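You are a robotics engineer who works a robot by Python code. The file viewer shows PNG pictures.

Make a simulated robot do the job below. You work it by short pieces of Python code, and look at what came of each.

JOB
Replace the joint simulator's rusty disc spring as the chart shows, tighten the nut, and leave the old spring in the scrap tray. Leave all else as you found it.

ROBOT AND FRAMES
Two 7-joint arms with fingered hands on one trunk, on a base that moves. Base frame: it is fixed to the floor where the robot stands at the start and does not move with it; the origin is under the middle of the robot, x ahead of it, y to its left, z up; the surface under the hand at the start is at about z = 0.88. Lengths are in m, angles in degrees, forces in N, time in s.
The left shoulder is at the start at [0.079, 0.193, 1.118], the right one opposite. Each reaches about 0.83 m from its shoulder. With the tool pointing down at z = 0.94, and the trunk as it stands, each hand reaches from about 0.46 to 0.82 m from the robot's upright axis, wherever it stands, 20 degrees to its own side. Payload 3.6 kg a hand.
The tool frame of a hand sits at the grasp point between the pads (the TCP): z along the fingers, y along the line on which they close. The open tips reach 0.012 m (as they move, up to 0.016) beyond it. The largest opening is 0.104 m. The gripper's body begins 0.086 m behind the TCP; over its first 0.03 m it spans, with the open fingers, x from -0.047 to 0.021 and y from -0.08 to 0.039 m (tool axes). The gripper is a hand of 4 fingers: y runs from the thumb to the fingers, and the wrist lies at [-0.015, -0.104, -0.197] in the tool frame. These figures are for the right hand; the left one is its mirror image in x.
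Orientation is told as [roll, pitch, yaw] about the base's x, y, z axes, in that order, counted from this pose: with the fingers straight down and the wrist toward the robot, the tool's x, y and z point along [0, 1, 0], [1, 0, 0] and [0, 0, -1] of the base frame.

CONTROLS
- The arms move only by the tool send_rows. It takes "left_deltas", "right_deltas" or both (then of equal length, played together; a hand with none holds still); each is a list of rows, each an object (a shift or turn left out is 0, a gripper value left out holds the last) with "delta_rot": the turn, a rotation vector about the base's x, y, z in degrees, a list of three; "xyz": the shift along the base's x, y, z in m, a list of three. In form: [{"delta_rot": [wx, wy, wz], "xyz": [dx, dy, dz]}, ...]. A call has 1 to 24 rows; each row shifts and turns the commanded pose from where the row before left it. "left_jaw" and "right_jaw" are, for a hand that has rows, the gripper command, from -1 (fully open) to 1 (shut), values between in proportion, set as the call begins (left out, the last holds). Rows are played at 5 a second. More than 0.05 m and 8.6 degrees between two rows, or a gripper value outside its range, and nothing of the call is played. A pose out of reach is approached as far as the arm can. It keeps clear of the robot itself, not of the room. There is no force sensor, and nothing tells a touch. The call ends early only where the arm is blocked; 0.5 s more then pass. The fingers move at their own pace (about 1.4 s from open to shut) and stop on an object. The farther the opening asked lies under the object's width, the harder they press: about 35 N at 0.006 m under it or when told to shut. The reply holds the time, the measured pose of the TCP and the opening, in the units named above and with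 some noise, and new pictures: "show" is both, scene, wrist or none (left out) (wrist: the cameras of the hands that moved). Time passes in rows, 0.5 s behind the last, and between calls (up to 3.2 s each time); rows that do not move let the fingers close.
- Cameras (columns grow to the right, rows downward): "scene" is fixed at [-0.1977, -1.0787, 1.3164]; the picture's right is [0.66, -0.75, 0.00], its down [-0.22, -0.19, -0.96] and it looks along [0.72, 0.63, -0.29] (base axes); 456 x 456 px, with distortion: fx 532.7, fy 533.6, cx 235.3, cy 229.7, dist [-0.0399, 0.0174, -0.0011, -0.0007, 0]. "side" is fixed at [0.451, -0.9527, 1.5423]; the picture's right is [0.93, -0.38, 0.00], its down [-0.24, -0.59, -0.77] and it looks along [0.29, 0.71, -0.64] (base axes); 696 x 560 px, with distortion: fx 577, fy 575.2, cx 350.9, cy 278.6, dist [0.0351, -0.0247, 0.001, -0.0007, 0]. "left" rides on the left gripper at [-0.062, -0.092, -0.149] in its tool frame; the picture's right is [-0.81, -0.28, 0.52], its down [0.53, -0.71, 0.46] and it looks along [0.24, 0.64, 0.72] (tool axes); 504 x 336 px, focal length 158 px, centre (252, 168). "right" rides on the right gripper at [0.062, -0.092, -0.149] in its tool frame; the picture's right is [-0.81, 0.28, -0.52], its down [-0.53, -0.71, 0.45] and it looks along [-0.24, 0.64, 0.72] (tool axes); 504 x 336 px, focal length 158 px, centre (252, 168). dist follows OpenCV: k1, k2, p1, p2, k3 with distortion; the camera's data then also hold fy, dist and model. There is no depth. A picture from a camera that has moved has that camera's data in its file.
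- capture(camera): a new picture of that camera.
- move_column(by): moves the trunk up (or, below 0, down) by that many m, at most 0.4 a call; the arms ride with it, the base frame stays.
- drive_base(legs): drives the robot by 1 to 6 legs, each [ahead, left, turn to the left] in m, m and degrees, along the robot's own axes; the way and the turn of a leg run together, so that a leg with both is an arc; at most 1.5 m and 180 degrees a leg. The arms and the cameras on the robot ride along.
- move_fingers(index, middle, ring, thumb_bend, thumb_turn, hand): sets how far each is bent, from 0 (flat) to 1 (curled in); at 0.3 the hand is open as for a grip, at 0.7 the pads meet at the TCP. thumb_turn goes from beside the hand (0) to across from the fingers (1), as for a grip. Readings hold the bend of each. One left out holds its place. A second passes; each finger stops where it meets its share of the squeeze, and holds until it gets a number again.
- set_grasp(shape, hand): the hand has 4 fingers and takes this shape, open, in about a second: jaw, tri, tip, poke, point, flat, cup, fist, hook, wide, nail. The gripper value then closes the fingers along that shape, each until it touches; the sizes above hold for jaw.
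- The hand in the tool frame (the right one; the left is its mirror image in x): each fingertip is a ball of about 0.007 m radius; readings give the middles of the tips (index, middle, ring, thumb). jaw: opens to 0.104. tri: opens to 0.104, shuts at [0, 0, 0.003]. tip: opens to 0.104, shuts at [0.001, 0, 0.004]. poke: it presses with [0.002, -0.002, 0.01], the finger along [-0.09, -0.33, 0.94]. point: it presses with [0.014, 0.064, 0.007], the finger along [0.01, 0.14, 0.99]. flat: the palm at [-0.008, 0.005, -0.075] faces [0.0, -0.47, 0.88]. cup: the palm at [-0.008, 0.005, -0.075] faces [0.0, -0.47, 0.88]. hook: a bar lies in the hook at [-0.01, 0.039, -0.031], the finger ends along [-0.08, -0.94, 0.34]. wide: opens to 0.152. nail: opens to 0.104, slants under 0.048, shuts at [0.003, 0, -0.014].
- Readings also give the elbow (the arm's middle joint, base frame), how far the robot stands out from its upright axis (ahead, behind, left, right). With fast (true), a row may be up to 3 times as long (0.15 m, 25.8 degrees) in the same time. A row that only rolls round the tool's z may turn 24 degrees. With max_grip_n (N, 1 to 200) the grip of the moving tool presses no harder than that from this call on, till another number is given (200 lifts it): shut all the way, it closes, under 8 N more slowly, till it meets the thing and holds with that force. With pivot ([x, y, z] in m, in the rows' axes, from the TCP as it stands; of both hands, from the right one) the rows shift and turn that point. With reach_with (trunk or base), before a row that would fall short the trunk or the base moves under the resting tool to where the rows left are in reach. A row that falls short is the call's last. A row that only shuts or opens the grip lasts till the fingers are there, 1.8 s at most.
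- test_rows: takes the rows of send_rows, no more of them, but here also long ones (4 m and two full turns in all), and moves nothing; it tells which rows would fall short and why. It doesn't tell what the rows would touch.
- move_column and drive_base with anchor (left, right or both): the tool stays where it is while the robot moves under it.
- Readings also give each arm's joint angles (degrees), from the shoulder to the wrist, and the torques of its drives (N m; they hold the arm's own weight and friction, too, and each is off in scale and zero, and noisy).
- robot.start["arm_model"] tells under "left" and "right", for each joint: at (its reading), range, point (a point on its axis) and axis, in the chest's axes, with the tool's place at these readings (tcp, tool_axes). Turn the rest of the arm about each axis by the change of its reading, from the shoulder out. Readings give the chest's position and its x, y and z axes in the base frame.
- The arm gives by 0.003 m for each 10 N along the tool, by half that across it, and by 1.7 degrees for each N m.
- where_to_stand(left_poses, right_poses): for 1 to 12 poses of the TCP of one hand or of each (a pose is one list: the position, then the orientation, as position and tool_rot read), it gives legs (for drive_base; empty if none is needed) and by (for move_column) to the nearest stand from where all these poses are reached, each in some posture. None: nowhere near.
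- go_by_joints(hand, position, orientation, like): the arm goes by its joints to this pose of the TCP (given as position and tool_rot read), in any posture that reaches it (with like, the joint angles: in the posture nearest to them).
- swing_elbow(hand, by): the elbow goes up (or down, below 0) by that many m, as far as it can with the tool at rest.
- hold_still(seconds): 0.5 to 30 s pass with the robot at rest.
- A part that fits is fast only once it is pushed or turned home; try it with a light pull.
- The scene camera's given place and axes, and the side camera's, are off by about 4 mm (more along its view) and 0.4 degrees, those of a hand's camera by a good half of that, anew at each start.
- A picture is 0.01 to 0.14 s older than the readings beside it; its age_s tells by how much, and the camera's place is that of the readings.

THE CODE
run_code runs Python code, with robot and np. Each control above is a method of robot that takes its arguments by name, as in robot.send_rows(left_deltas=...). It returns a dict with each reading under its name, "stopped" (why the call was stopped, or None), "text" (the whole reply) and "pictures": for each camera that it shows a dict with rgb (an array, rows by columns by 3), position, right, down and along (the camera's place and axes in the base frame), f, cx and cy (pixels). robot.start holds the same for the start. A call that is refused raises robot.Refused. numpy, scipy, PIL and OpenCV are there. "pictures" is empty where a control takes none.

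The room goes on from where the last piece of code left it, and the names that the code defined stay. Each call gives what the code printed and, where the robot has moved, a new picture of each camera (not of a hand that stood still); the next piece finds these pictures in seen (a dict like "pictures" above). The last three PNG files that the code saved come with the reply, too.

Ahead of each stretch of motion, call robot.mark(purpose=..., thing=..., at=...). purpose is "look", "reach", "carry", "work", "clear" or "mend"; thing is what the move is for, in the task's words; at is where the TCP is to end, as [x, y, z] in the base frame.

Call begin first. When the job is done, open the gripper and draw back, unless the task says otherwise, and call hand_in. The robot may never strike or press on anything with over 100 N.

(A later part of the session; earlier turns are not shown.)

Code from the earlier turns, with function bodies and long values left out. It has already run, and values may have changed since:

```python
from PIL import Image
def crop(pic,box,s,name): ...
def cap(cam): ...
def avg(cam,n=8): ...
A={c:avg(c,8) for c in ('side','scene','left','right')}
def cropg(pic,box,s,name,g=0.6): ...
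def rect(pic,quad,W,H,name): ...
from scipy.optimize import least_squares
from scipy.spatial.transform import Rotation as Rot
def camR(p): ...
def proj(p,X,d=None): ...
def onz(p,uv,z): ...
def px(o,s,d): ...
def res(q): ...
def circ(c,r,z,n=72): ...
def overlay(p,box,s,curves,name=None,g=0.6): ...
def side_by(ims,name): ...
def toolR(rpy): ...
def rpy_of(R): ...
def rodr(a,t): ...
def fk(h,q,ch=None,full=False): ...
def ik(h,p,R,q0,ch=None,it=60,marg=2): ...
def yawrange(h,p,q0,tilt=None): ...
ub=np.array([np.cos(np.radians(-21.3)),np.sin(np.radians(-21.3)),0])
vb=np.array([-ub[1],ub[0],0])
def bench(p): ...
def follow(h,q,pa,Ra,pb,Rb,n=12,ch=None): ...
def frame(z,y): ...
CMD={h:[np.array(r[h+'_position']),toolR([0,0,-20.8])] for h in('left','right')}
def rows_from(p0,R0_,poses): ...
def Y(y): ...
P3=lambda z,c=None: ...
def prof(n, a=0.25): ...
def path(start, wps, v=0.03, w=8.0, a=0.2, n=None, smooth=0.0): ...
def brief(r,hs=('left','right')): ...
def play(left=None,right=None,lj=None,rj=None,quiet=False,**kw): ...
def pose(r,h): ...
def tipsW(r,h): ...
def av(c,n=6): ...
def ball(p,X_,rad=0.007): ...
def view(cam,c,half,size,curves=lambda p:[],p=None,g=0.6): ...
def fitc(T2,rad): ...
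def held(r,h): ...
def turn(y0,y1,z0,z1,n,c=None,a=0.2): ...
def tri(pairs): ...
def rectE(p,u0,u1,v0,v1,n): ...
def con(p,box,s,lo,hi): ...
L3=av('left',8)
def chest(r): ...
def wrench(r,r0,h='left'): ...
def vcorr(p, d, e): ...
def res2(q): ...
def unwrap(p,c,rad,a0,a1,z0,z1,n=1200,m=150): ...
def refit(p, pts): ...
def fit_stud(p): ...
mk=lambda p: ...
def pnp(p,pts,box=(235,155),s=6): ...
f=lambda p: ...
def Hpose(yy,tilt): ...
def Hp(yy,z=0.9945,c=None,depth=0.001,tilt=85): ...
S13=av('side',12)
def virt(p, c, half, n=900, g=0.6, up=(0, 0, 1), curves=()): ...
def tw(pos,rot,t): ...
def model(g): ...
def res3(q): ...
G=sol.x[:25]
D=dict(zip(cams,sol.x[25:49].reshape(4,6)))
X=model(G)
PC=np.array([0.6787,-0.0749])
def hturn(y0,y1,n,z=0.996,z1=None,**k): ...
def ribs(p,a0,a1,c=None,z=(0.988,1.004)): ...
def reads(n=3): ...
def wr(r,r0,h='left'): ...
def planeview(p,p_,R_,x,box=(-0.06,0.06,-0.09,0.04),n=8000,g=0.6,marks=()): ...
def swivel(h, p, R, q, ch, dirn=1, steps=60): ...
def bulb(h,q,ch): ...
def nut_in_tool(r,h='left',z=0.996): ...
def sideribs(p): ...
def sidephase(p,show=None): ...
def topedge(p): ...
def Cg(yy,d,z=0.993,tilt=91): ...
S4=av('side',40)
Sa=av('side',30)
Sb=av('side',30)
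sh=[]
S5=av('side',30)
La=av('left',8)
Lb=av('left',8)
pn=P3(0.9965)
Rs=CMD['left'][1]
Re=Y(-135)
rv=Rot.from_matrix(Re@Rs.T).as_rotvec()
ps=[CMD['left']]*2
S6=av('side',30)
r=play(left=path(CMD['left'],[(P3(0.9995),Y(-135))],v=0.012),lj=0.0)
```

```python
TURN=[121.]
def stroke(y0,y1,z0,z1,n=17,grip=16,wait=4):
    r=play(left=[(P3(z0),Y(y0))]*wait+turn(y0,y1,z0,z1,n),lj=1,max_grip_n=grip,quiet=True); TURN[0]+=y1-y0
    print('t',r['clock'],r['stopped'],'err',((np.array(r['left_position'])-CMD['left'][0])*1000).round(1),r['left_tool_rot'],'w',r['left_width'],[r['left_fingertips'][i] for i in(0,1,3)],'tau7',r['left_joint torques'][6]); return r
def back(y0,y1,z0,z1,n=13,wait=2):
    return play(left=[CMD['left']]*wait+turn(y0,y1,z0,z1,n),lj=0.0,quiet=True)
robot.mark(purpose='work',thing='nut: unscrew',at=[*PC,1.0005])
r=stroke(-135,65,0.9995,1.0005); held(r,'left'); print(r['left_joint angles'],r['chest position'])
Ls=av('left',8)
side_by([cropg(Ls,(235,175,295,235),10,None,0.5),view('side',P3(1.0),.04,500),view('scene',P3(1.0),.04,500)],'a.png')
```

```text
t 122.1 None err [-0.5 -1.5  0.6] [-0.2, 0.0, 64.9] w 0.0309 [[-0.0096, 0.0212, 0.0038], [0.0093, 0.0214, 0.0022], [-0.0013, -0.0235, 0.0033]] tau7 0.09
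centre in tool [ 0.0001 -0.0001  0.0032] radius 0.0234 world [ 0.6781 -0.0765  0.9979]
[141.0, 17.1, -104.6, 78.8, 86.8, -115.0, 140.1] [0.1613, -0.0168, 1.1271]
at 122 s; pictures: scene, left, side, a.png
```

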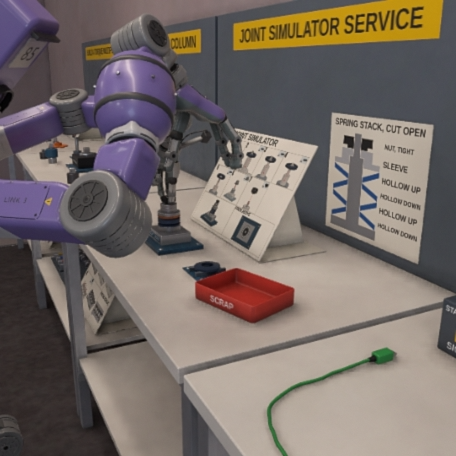

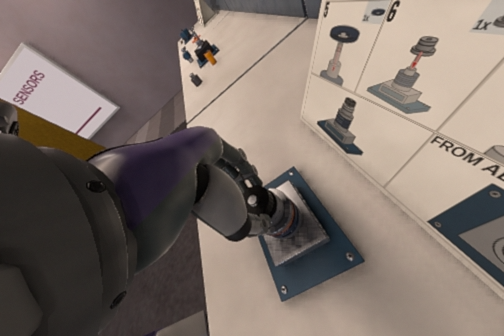

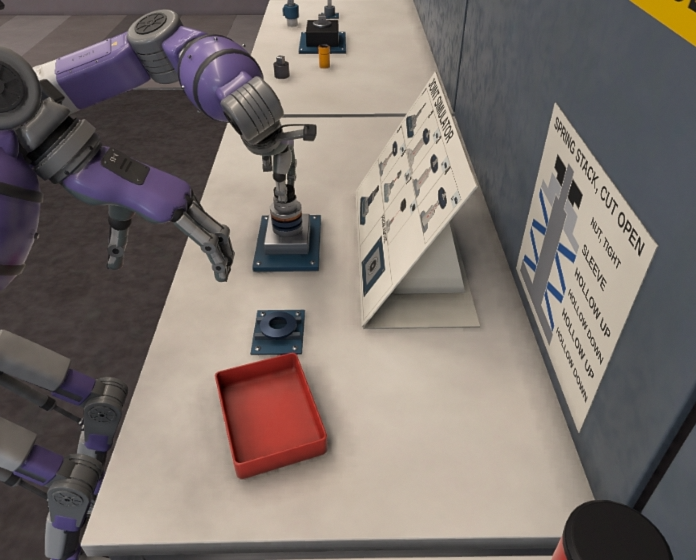

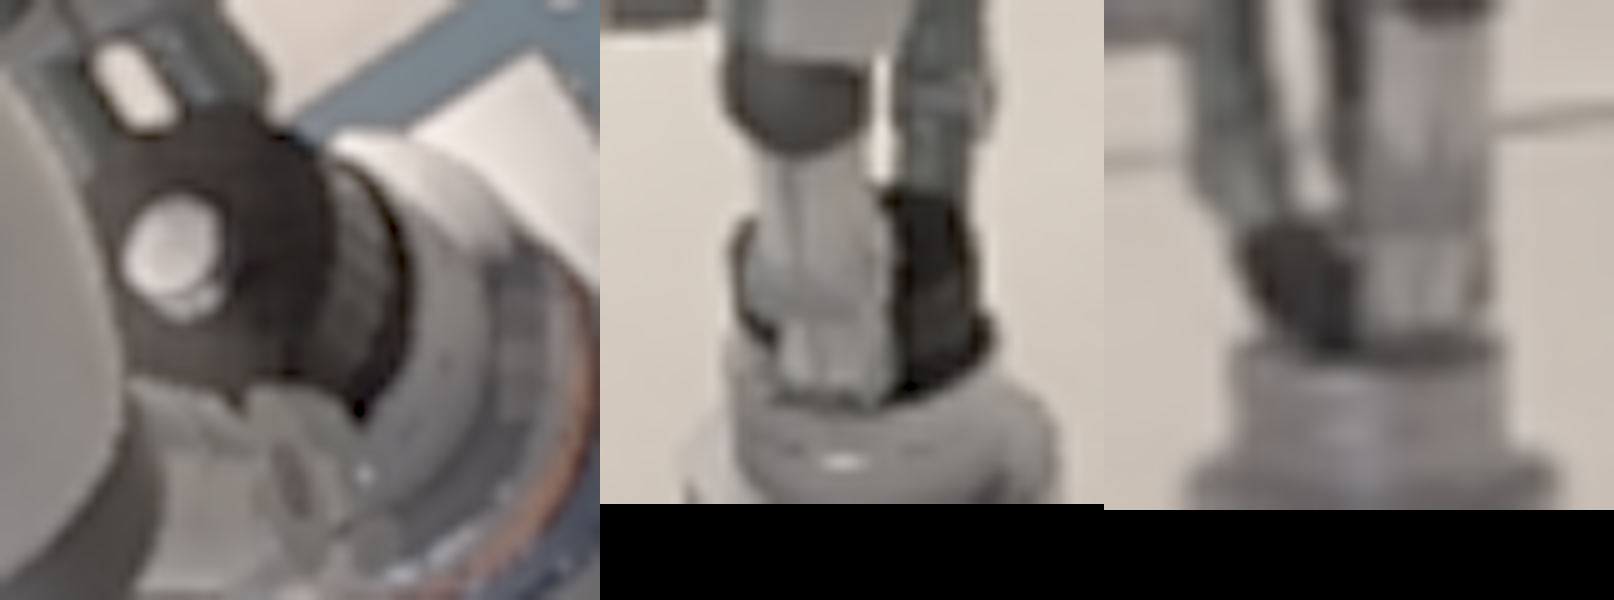

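```python
def reg(p,Xw,uv):
    # turn the picture's pose a little so that world point Xw falls on pixel uv
    c=p['corr'].copy(); s=least_squares(lambda e:proj(p,Xw,np.r_[c[:2]+e,c[2:]])[0]-np.array(uv),[0,0],x_scale=1e-3); p['corr']=np.r_[c[:2]+s.x,c[2:]]; return s.x
C=G[:2]
print(reg(Ls,X['top'],(235+170/10,175+245/10)))
im1=overlay(Ls,(235,175,295,235),12,[circ(C,.018,1.0015+h) for h in(0,.002,.004)]+[circ(C,.005,1.007),circ(C,.02,.987)],g=0.45)
im2=overlay(L3,(235,175,295,235),12,[circ(C,.018,1.0015+h) for h in(0,.002,.004)]+[circ(C,.005,1.007),circ(C,.02,.987)],g=0.45)
side_by([im2,im1],'a.png')
```

```text
[-0.0009 -0.001 ]
at 122 s; pictures: a.png
```

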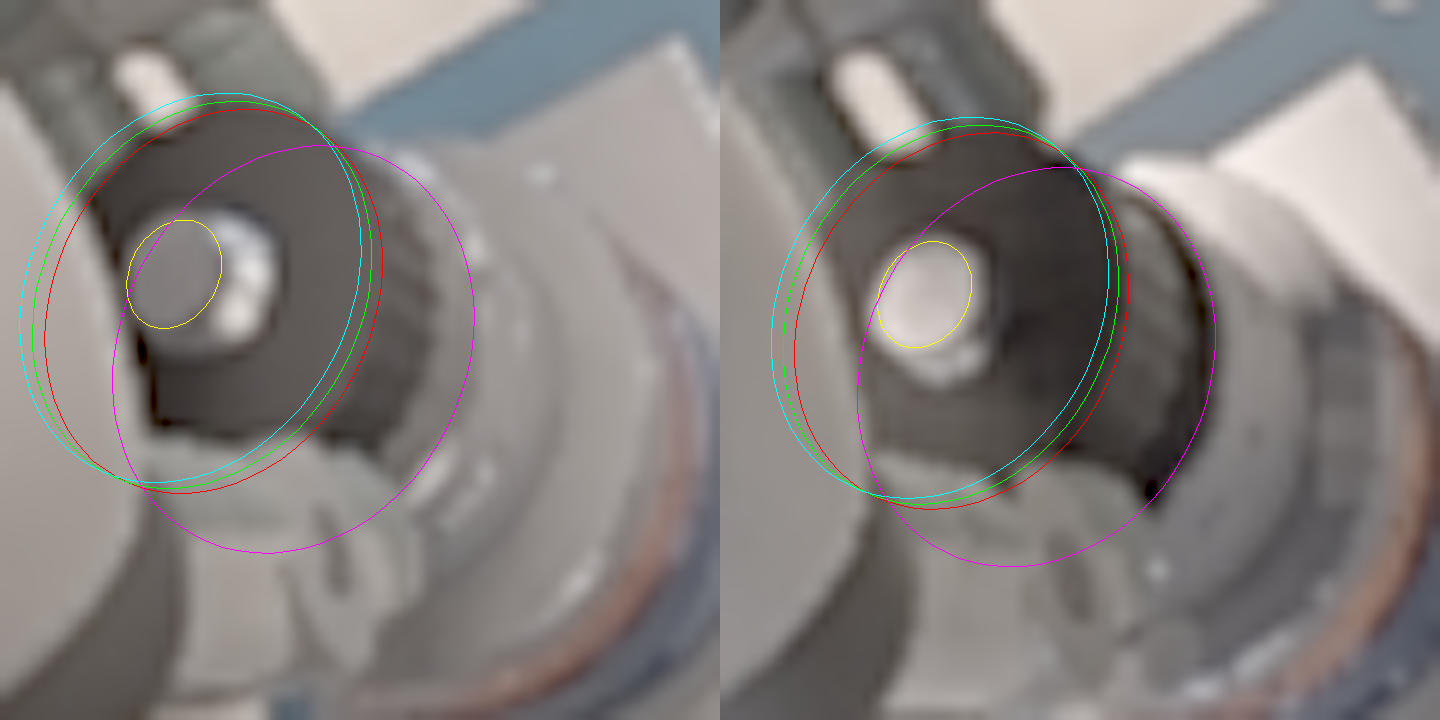

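```python
PITCH=0.00175
def znut(extra=0): return 0.9993+PITCH*(TURN[0]+extra)/360
def cycle(k=1):
    for i in range(k):
        robot.mark(purpose='reach',thing='nut: wind back for the next stroke',at=[*PC,znut()])
        y_now=rpy_of(CMD['left'][1])[2]
        back(y_now,-135,CMD['left'][0][2],znut(),n=max(4,int(np.ceil(abs(y_now+135)/15.5))),wait=2 if y_now>60 else 0)
        robot.mark(purpose='work',thing='nut: unscrew',at=[*PC,znut(200)])
        r=stroke(-135,65,znut(),znut(200)+0.0005)
    return r
r=cycle(2)
robot.mark(purpose='reach',thing='nut: wind back for the next stroke',at=[*PC,znut()])
r=back(65,-25,CMD['left'][0][2],znut(),n=6); brief(r,['left'])
S7=av('side',12); C7=av('scene',12); print(TURN)
def nutview(S_,C_,h):
    cv_=[circ(C,.018,1.0015+h),circ(C,.018,.9905+h),circ(C,.02,.987),circ(C,.005,1.007)]
    return [overlay(S_,(268,172,306,212),16,cv_),overlay(C_,(152,184,186,216),20,cv_)]
h=PITCH*TURN[0]/360; print(h)
for k in('side','scene'): A[k]['corr']=D[k]
side_by(nutview(S7,C7,h),'a.png'); side_by(nutview(A['side'],A['scene'],0),'b.png')
```

```text
t 131.7 None err [-0.5 -0.2 -0.6] [-0.2, 0.0, 65.4] w 0.03 [[-0.0082, 0.0219, 0.004], [0.009, 0.0206, 0.0041], [-0.0009, -0.0247, 0.0036]] tau7 0.1
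t 141.7 None err [ 0.4 -0.4 -1. ] [-0.3, 0.1, 65.1] w 0.0289 [[-0.0084, 0.0201, 0.0044], [0.0089, 0.0203, 0.0041], [0.001, -0.024, 0.0029]] tau7 0.11
t 144.8 stopped None
left [0.6791, -0.0757, 1.0022] [-0.1, 0.0, -25.0] w 0.0521 err mm [ 0.4 -0.8 -0.6]
  tips [[-0.0087, 0.0324, 0.0041], [0.0092, 0.0338, 0.0042], [0.0248, -0.0069, -0.0548], [-0.0005, -0.0337, 0.0029]] bend [0.5, 0.5, 0.95, 0.5, 1.0]
  q [151.9, 43.1, -112.9, 108.7, 76.4, -63.5, 66.0] tau [14.61, -3.01, 9.5, -4.76, -0.76, 0.36, -0.07]
[721.0]
0.003504861111111111
at 145 s; pictures: scene, left, side, a.png, b.png
```

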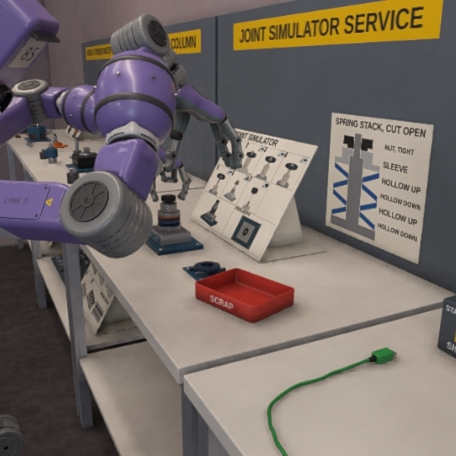

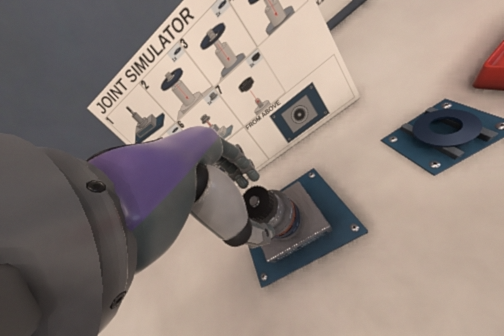

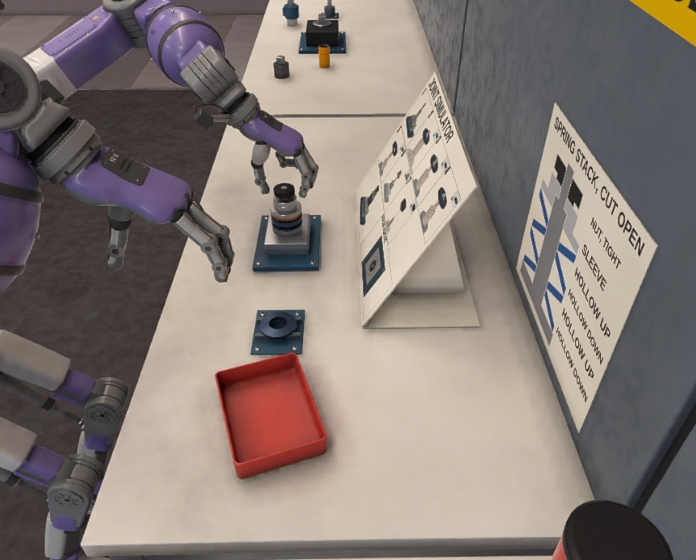

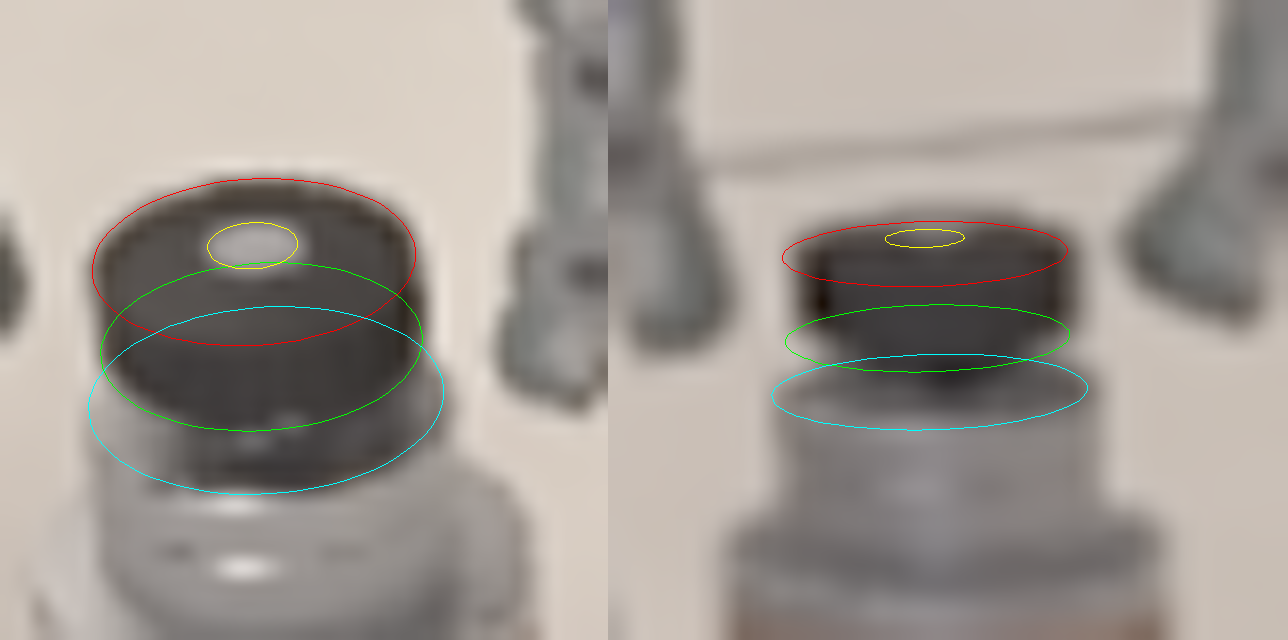

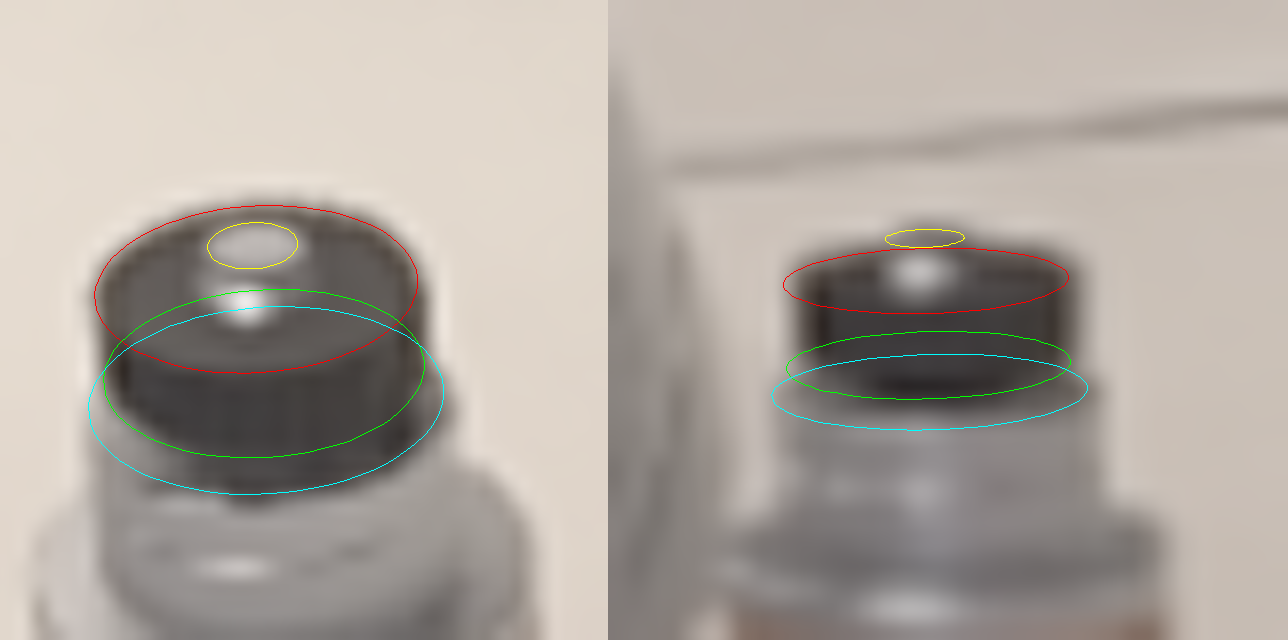

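```python
def stroke(y0,y1,z0,z1,n=17,grip=16,wait=4,pull=0.0):
    ps=turn(y0,y1,z0,z1,n); k=6
    ps=[(p+np.array([0,0,pull*max(0,(i-(n-k-1))/k)]),R) for i,(p,R) in enumerate(ps)]
    r=play(left=[(P3(z0),Y(y0))]*wait+ps,lj=1,max_grip_n=grip,quiet=True); TURN[0]+=y1-y0
    r['ez']=r['left_position'][2]-CMD['left'][0][2]
    print('turn',TURN[0],'t',r['clock'],r['stopped'],'err',((np.array(r['left_position'])-CMD['left'][0])*1000).round(1),r['left_tool_rot'],'w',r['left_width'],[r['left_fingertips'][i] for i in(0,1,3)],'tau',r['left_joint torques']); return r
def cycle(k=1,pull=0.003):
    for i in range(k):
        robot.mark(purpose='reach',thing='nut: wind back for the next stroke',at=[*PC,znut()])
        y_now=rpy_of(CMD['left'][1])[2]
        back(y_now,-135,CMD['left'][0][2],znut(),n=max(4,int(np.ceil(abs(y_now+135)/15.5))),wait=2 if y_now>60 else 0)
        robot.mark(purpose='work',thing='nut: unscrew',at=[*PC,znut(200)+pull])
        r=stroke(-135,65,znut(),znut(200),pull=pull)
    return r
r=cycle(1)
def endview():
    S_=av('side',6); C_=av('scene',6); h=PITCH*TURN[0]/360
    return nutview(S_,C_,h)+[cropg(av('left',6),(235,175,295,235),8,None,0.5)]
side_by(endview(),'a.png')
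```

```text
turn 921.0 t 152.5 None err [ 0.5 -0.4 -3.2] [0.0, 0.0, 65.0] w 0.0268 [[-0.0096, 0.0199, 0.0029], [0.009, 0.0214, 0.0034], [-0.0009, -0.0234, 0.0026]] tau [22.79, 0.05, 8.43, -5.97, -1.63, -0.58, 0.07]
at 152 s; pictures: scene, left, side, a.png
```

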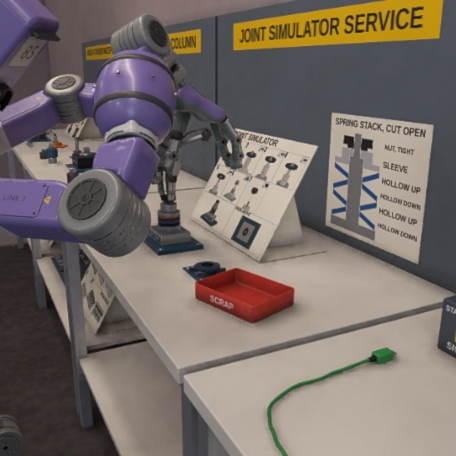

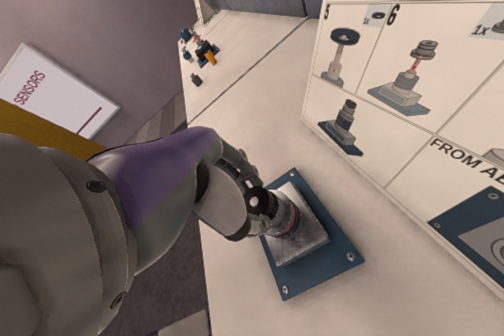

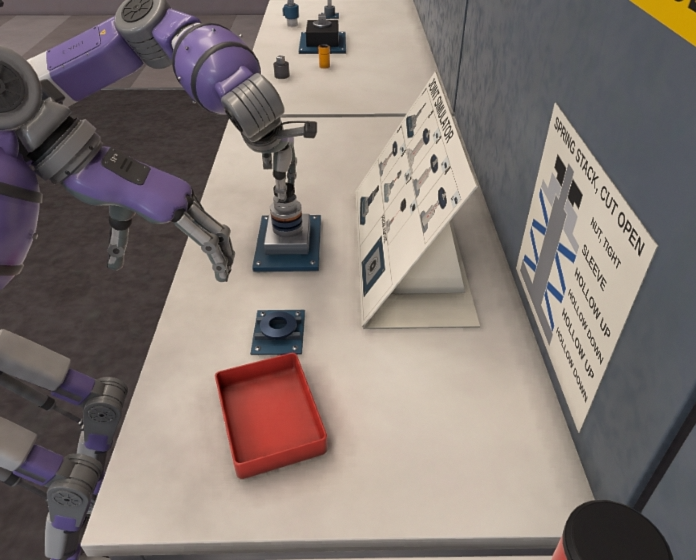

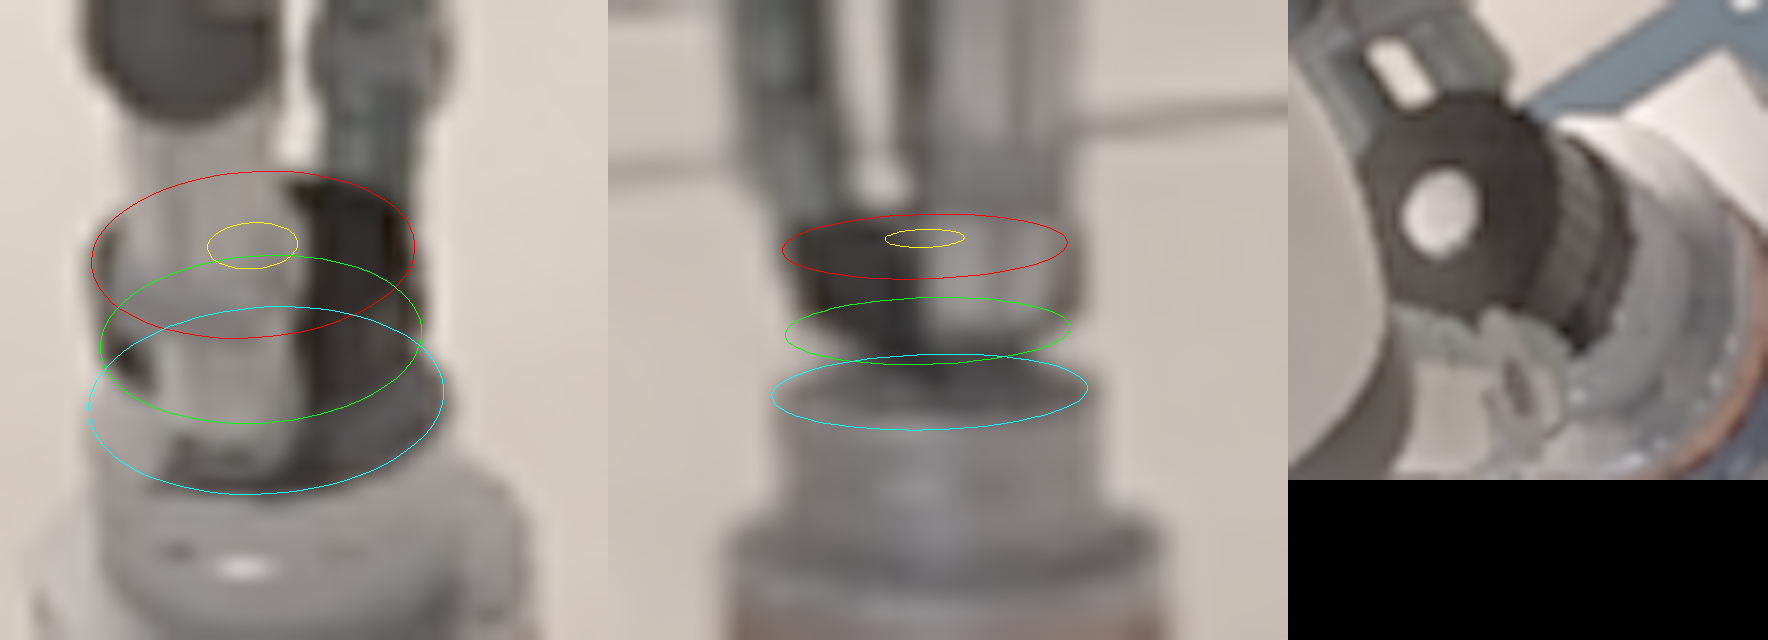

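```python
def unscrew(k):
    for i in range(k):
        r=cycle(1); e=np.array(r['left_position'])-CMD['left'][0]
        if r['stopped'] or e[2]>-0.0016 or np.hypot(*e[:2])>0.003 or r['left_width']<0.022: print('check'); break
    return r
r=unscrew(4)
side_by(endview(),'a.png')
```

```text
turn 1121.0 t 162.3 None err [ 0.4 -0.3 -1.1] [0.0, 0.0, 65.0] w 0.0299 [[-0.0085, 0.0212, 0.0044], [0.0096, 0.0211, 0.0034], [-0.0001, -0.0245, 0.0027]] tau [21.44, 0.25, 8.72, -6.95, -1.82, -0.75, 0.15]
check
at 162 s; pictures: scene, side, a.png
```

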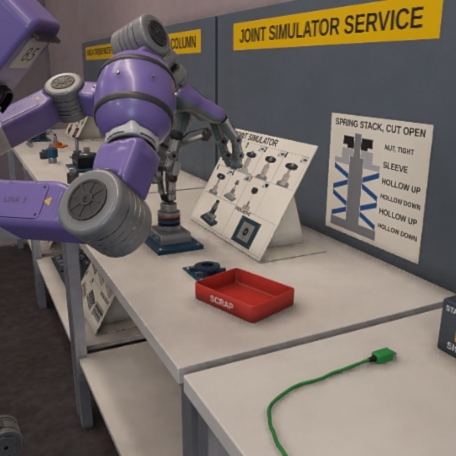

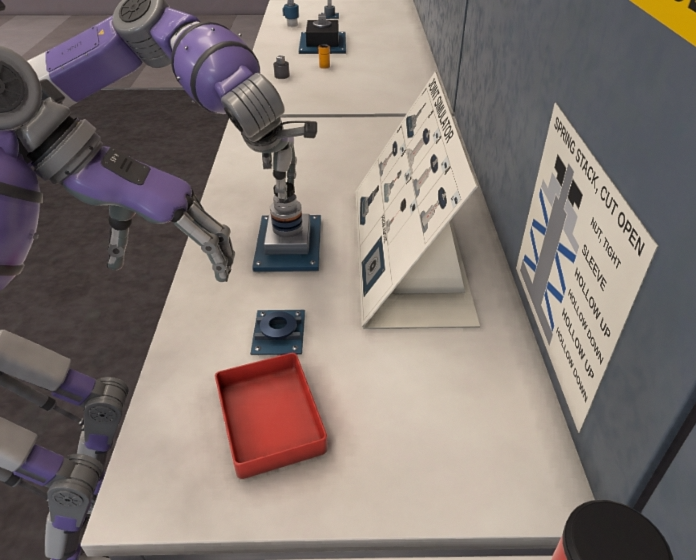

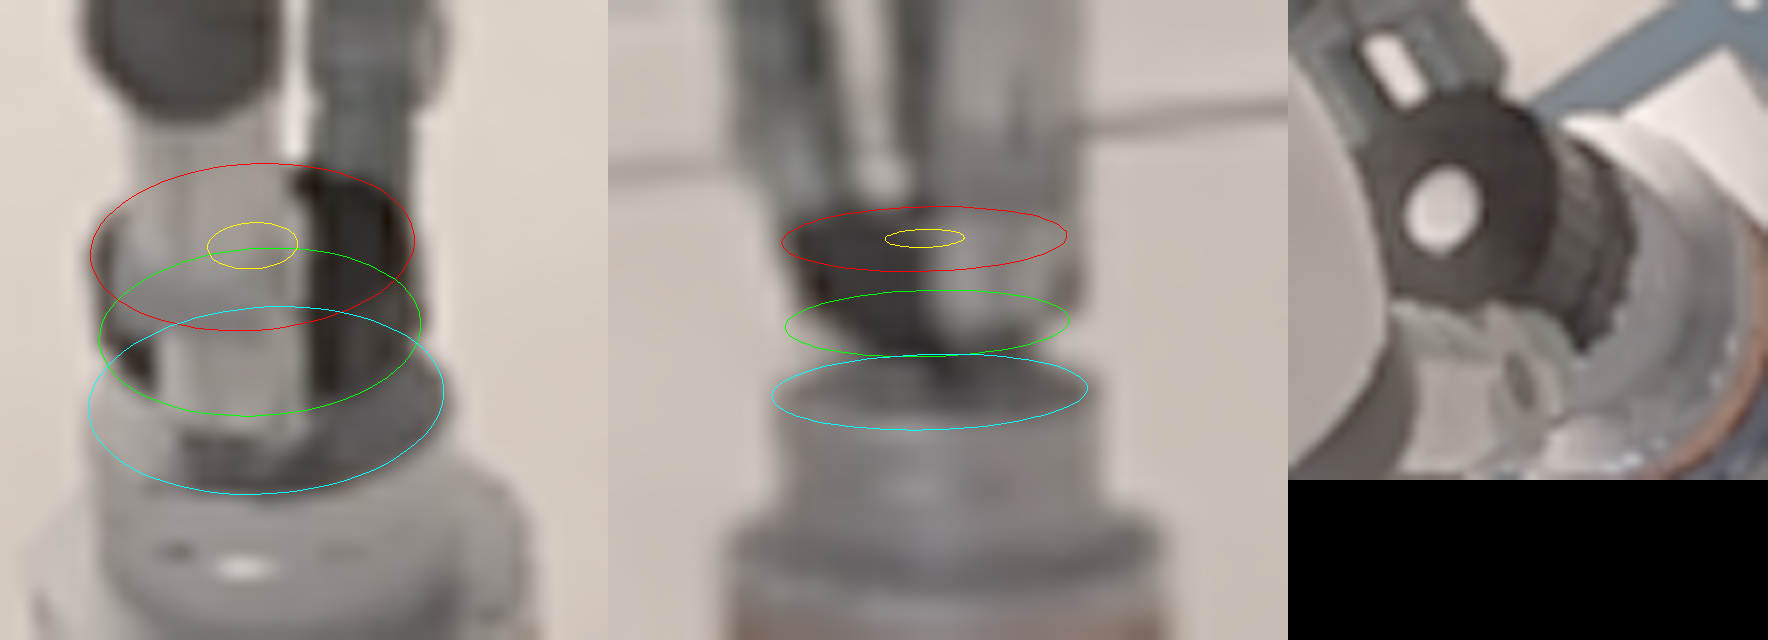

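```python
def unscrew(k):
    for i in range(k):
        r=cycle(1); e=np.array(r['left_position'])-CMD['left'][0]
        if r['stopped'] or (e[2]>-0.002 and r['left_joint torques'][0]<20.3) or np.hypot(*e[:2])>0.003 or r['left_width']<0.022: print('check'); break
    return r
r=unscrew(3)
side_by(endview(),'a.png')
```

```text
turn 1321.0 t 171.9 None err [ 0.8  0.4 -1.8] [0.0, 0.2, 65.1] w 0.0286 [[-0.0081, 0.0219, 0.004], [0.0084, 0.0218, 0.0034], [-0.0006, -0.0238, 0.0028]] tau [21.94, -0.6, 8.43, -7.48, -1.69, -0.76, 0.19]
turn 1521.0 t 181.8 None err [0.8 0.4 0.9] [0.0, -0.1, 65.4] w 0.028 [[-0.0092, 0.0204, 0.0044], [0.0088, 0.0211, 0.0045], [-0.0006, -0.0241, 0.0035]] tau [18.56, -0.56, 6.24, -5.21, -0.96, -0.41, 0.04]
check
at 182 s; pictures: scene, left, side, a.png
```

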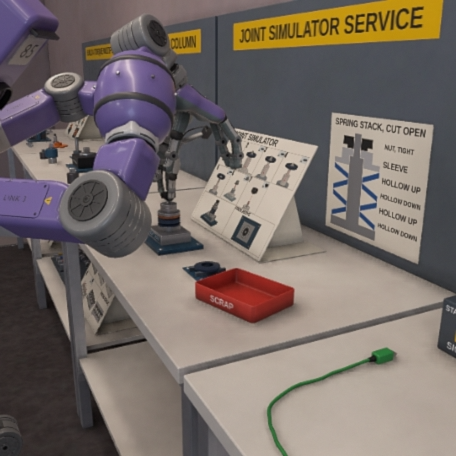

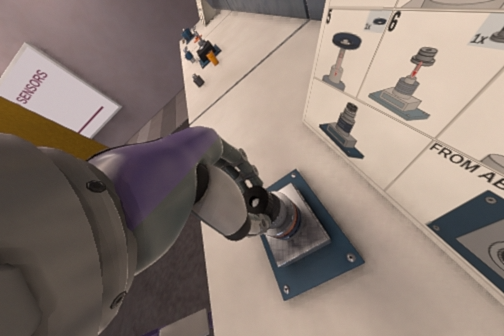

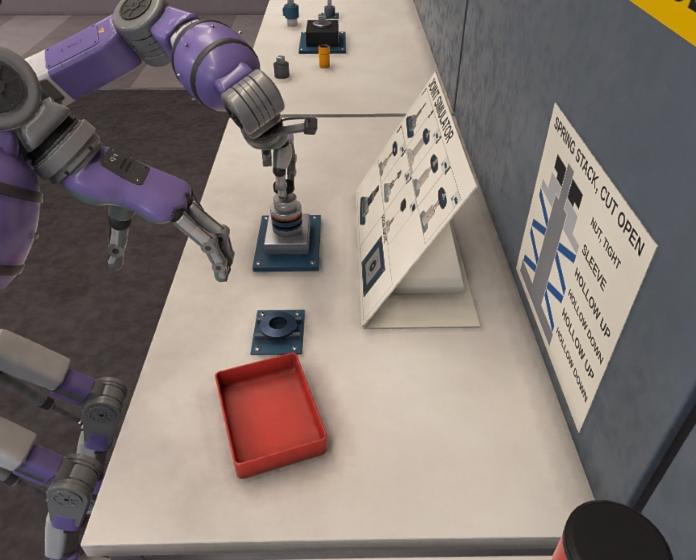

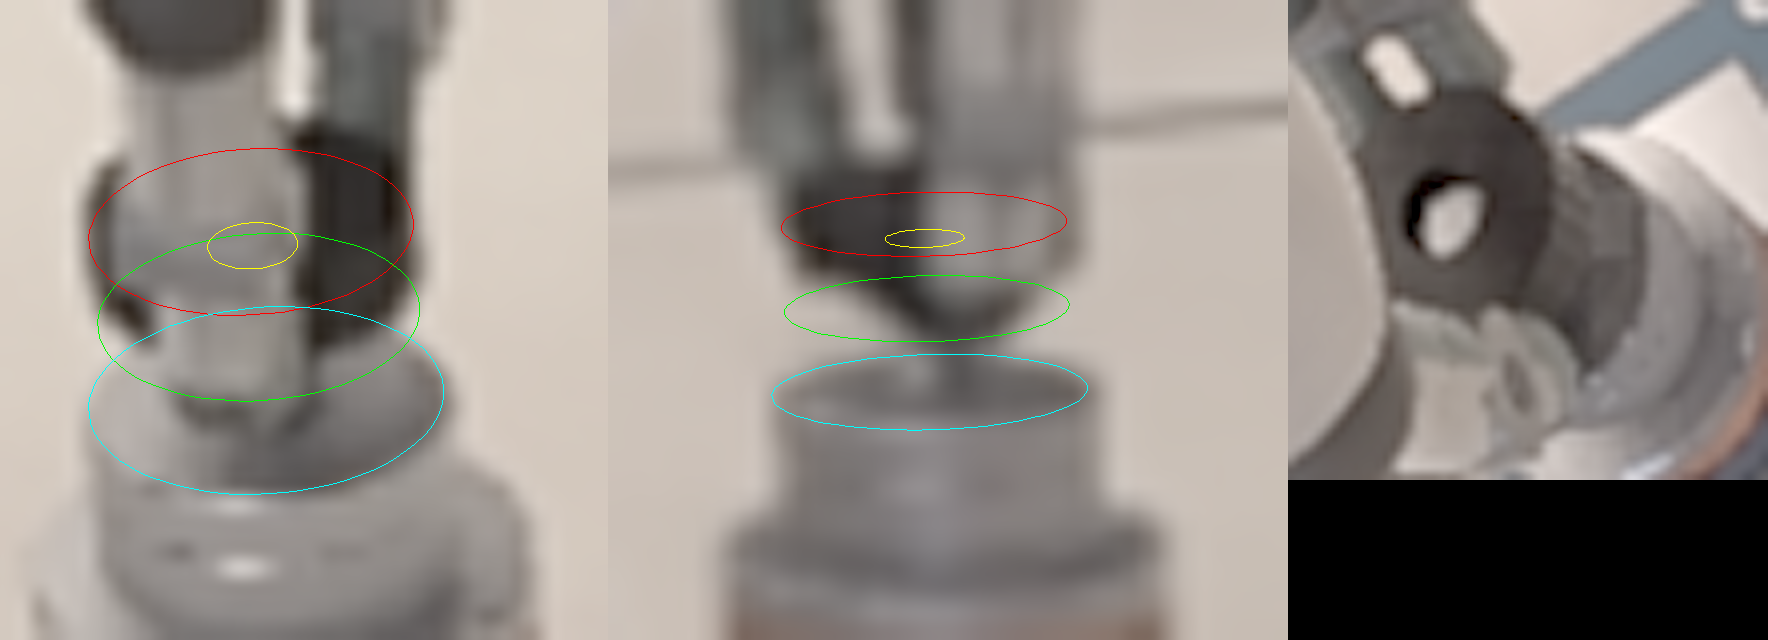

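```python
def W(u,v,z): return u*ub+v*vb+np.array([0,0,z])
ZT=0.8807
z0=CMD['left'][0][2]; print(z0,z0-0.9993)
NUTP=W(0.64,0.42,ZT+0.0127)
robot.mark(purpose='carry',thing='nut: set aside on the bench',at=list(NUTP))
ps=[(P3(z0+d),Y(65)) for d in(0.003,0.008,0.015)]
ps+=path(ps[-1],[(P3(1.042),Y(58)),(W(0.645,0.33,1.0),Y(10)),(NUTP+[0,0,0.045],Y(-21)),(NUTP+[0,0,0.008],Y(-21))],v=0.035,w=8,a=0.12,smooth=0.8)+[(NUTP+[0,0,0.003],Y(-21)),(NUTP,Y(-21))]
print(len(ps)); t=robot.test_rows(left_deltas=rows_from(*CMD['left'],ps[:24])); print(t['text'])
r=play(left=ps); held(r,'left')
side_by([view('side',NUTP,.06,600),cropg(av('left',6),(215,155,315,255),6,None,0.6)],'a.png')
```

```text
1.0096937499999998 0.010393749999999868
19
every row is in reach
left fingertips at the last pose, as now bent (base frame): [[0.765, 0.143, 0.89], [0.772, 0.16, 0.89], [0.754, 0.184, 0.96], [0.726, 0.167, 0.891]]
t 186.1 stopped None
left [0.7507, 0.1601, 0.8955] [0.1, 0.0, -20.7] w 0.028 err mm [1.9 1.3 2.1]
  tips [[-0.0074, 0.0213, 0.0041], [0.008, 0.0214, 0.0042], [0.0252, -0.0037, -0.0663], [-0.0006, -0.0241, 0.0035]] bend [0.59, 0.59, 1.0, 0.58, 1.0]
  q [137.4, 75.8, -114.9, 103.4, 70.4, -48.3, 36.4] tau [11.38, -4.8, 10.26, -2.58, -0.27, 0.61, 0.05]
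centre in tool [ 0.0004 -0.0007  0.0038] radius 0.0234 world [0.7502 0.1608 0.8917]
at 186 s; pictures: scene, left, side, a.png
```

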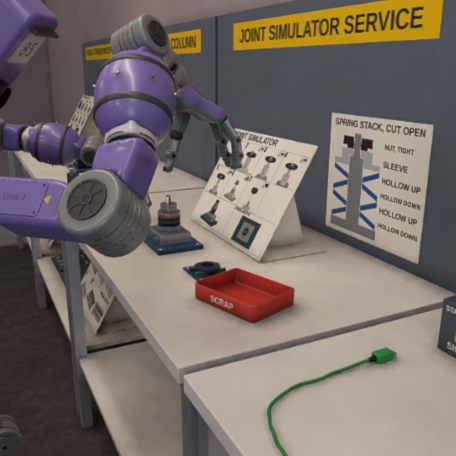

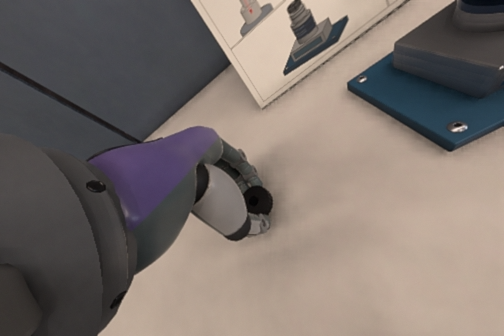

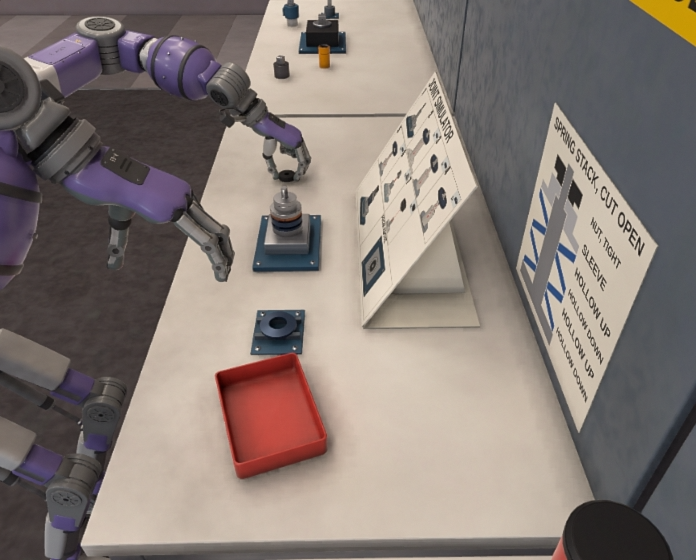

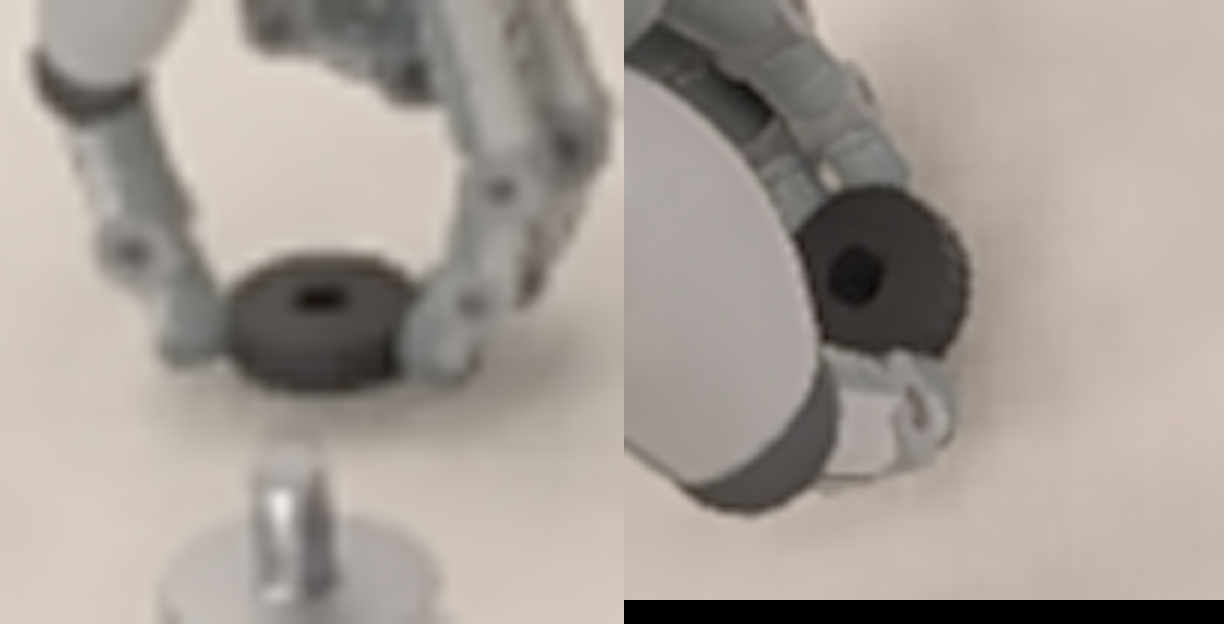

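```python
r=robot.hold_still(seconds=0.5); brief(r,['left']); ct=held(r,'left'); p_,R_=pose(r,'left'); cw=R_@ct+p_
S=av('side',8); Ln=av('left',8)
f=lambda p:[circ(cw,.018,ZT+.0145),circ(cw,.018,ZT+.0035),circ(cw,.006,ZT+.0145)]
side_by([view('side',cw,.035,640,f,p=S),view('left',cw,.04,640,f,p=Ln)],'a.png')
```

```text
t 186.6 stopped None
left [0.7503, 0.1598, 0.8952] [0.1, 0.0, -20.7] w 0.028 err mm [1.5 1.  1.8]
  tips [[-0.0074, 0.0213, 0.0041], [0.008, 0.0214, 0.0042], [0.0252, -0.0037, -0.0663], [-0.0006, -0.0241, 0.0035]] bend [0.59, 0.59, 1.0, 0.58, 1.0]
  q [137.4, 75.9, -114.9, 103.5, 70.3, -48.3, 36.5] tau [11.67, -3.67, 10.2, -2.24, -0.4, 0.54, -0.04]
centre in tool [ 0.0004 -0.0007  0.0038] radius 0.0234 world [0.7498 0.1605 0.8914]
at 187 s; pictures: scene, side, a.png
```

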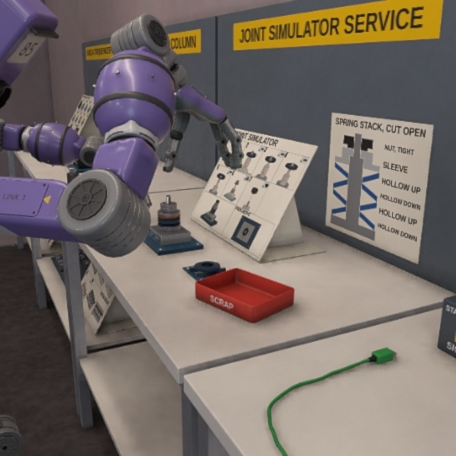

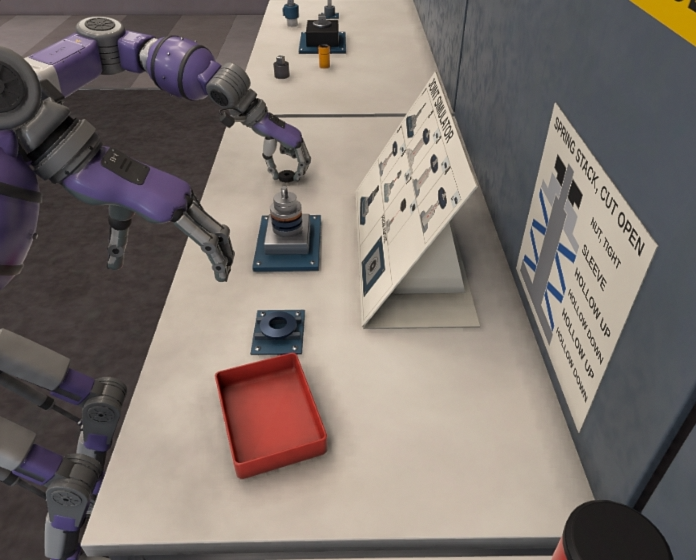

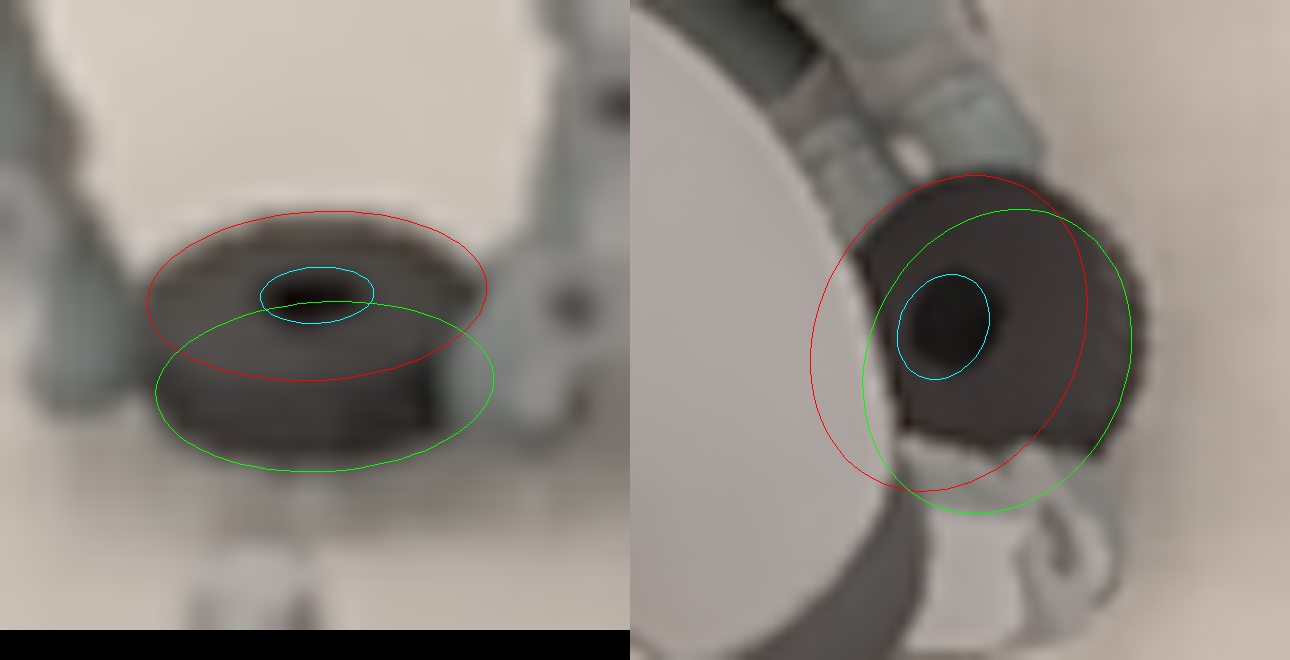

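```python
NUTW=cw.copy()
robot.mark(purpose='reach',thing='sleeve',at=[*PC,0.981])
ps=[CMD['left']]*2+path(CMD['left'],[(NUTP+[0,0,0.06],Y(-21)),(W(0.65,0.31,1.03),Y(-21)),(P3(1.045),Y(-21)),(P3(0.9805),Y(-21))],v=0.033,a=0.2,smooth=0.8)
print(len(ps)); r=play(left=ps,lj=-0.2); r_free=r
Lf=av('left',8); S8=av('side',10); C8=av('scene',10)
r=play(left=[CMD['left']],lj=1,max_grip_n=16); held(r,'left')
Lg=av('left',8)
side_by([view('side',P3(0.985),.05,640,p=S8),cropg(Lg,(225,165,305,245),8,None,0.6)],'a.png')
```

```text
17
t 191.4 stopped None
left [0.6784, -0.074, 0.9807] [0.1, 0.0, -20.7] w 0.0637 err mm [-0.3  0.9  0.2]
  tips [[-0.0095, 0.0374, 0.0037], [0.0082, 0.0378, 0.0034], [0.0247, -0.0071, -0.0562], [0.0003, -0.0396, 0.0029]] bend [0.46, 0.46, 0.95, 0.44, 1.0]
  q [143.2, 43.8, -106.8, 110.1, 69.0, -69.0, 72.0] tau [15.07, -2.13, 9.56, -3.53, -0.93, 0.33, 0.05]
t 193.5 stopped None
left [0.6792, -0.0752, 0.9814] [0.1, 0.0, -20.7] w 0.0343 err mm [ 0.5 -0.3  0.9]
  tips [[-0.0088, 0.0248, 0.0039], [0.0083, 0.0228, 0.0036], [0.0246, -0.0073, -0.0622], [0.0001, -0.0259, 0.0028]] bend [0.57, 0.58, 0.99, 0.56, 1.0]
  q [143.2, 43.8, -106.8, 110.1, 69.0, -69.0, 72.0] tau [15.35, -2.4, 9.71, -3.22, -0.37, 0.25, 0.0]
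centre in tool [-0.0031 -0.0003  0.0033] radius 0.0258 world [ 0.6778 -0.078   0.9781]
at 194 s; pictures: scene, left, side, a.png
```

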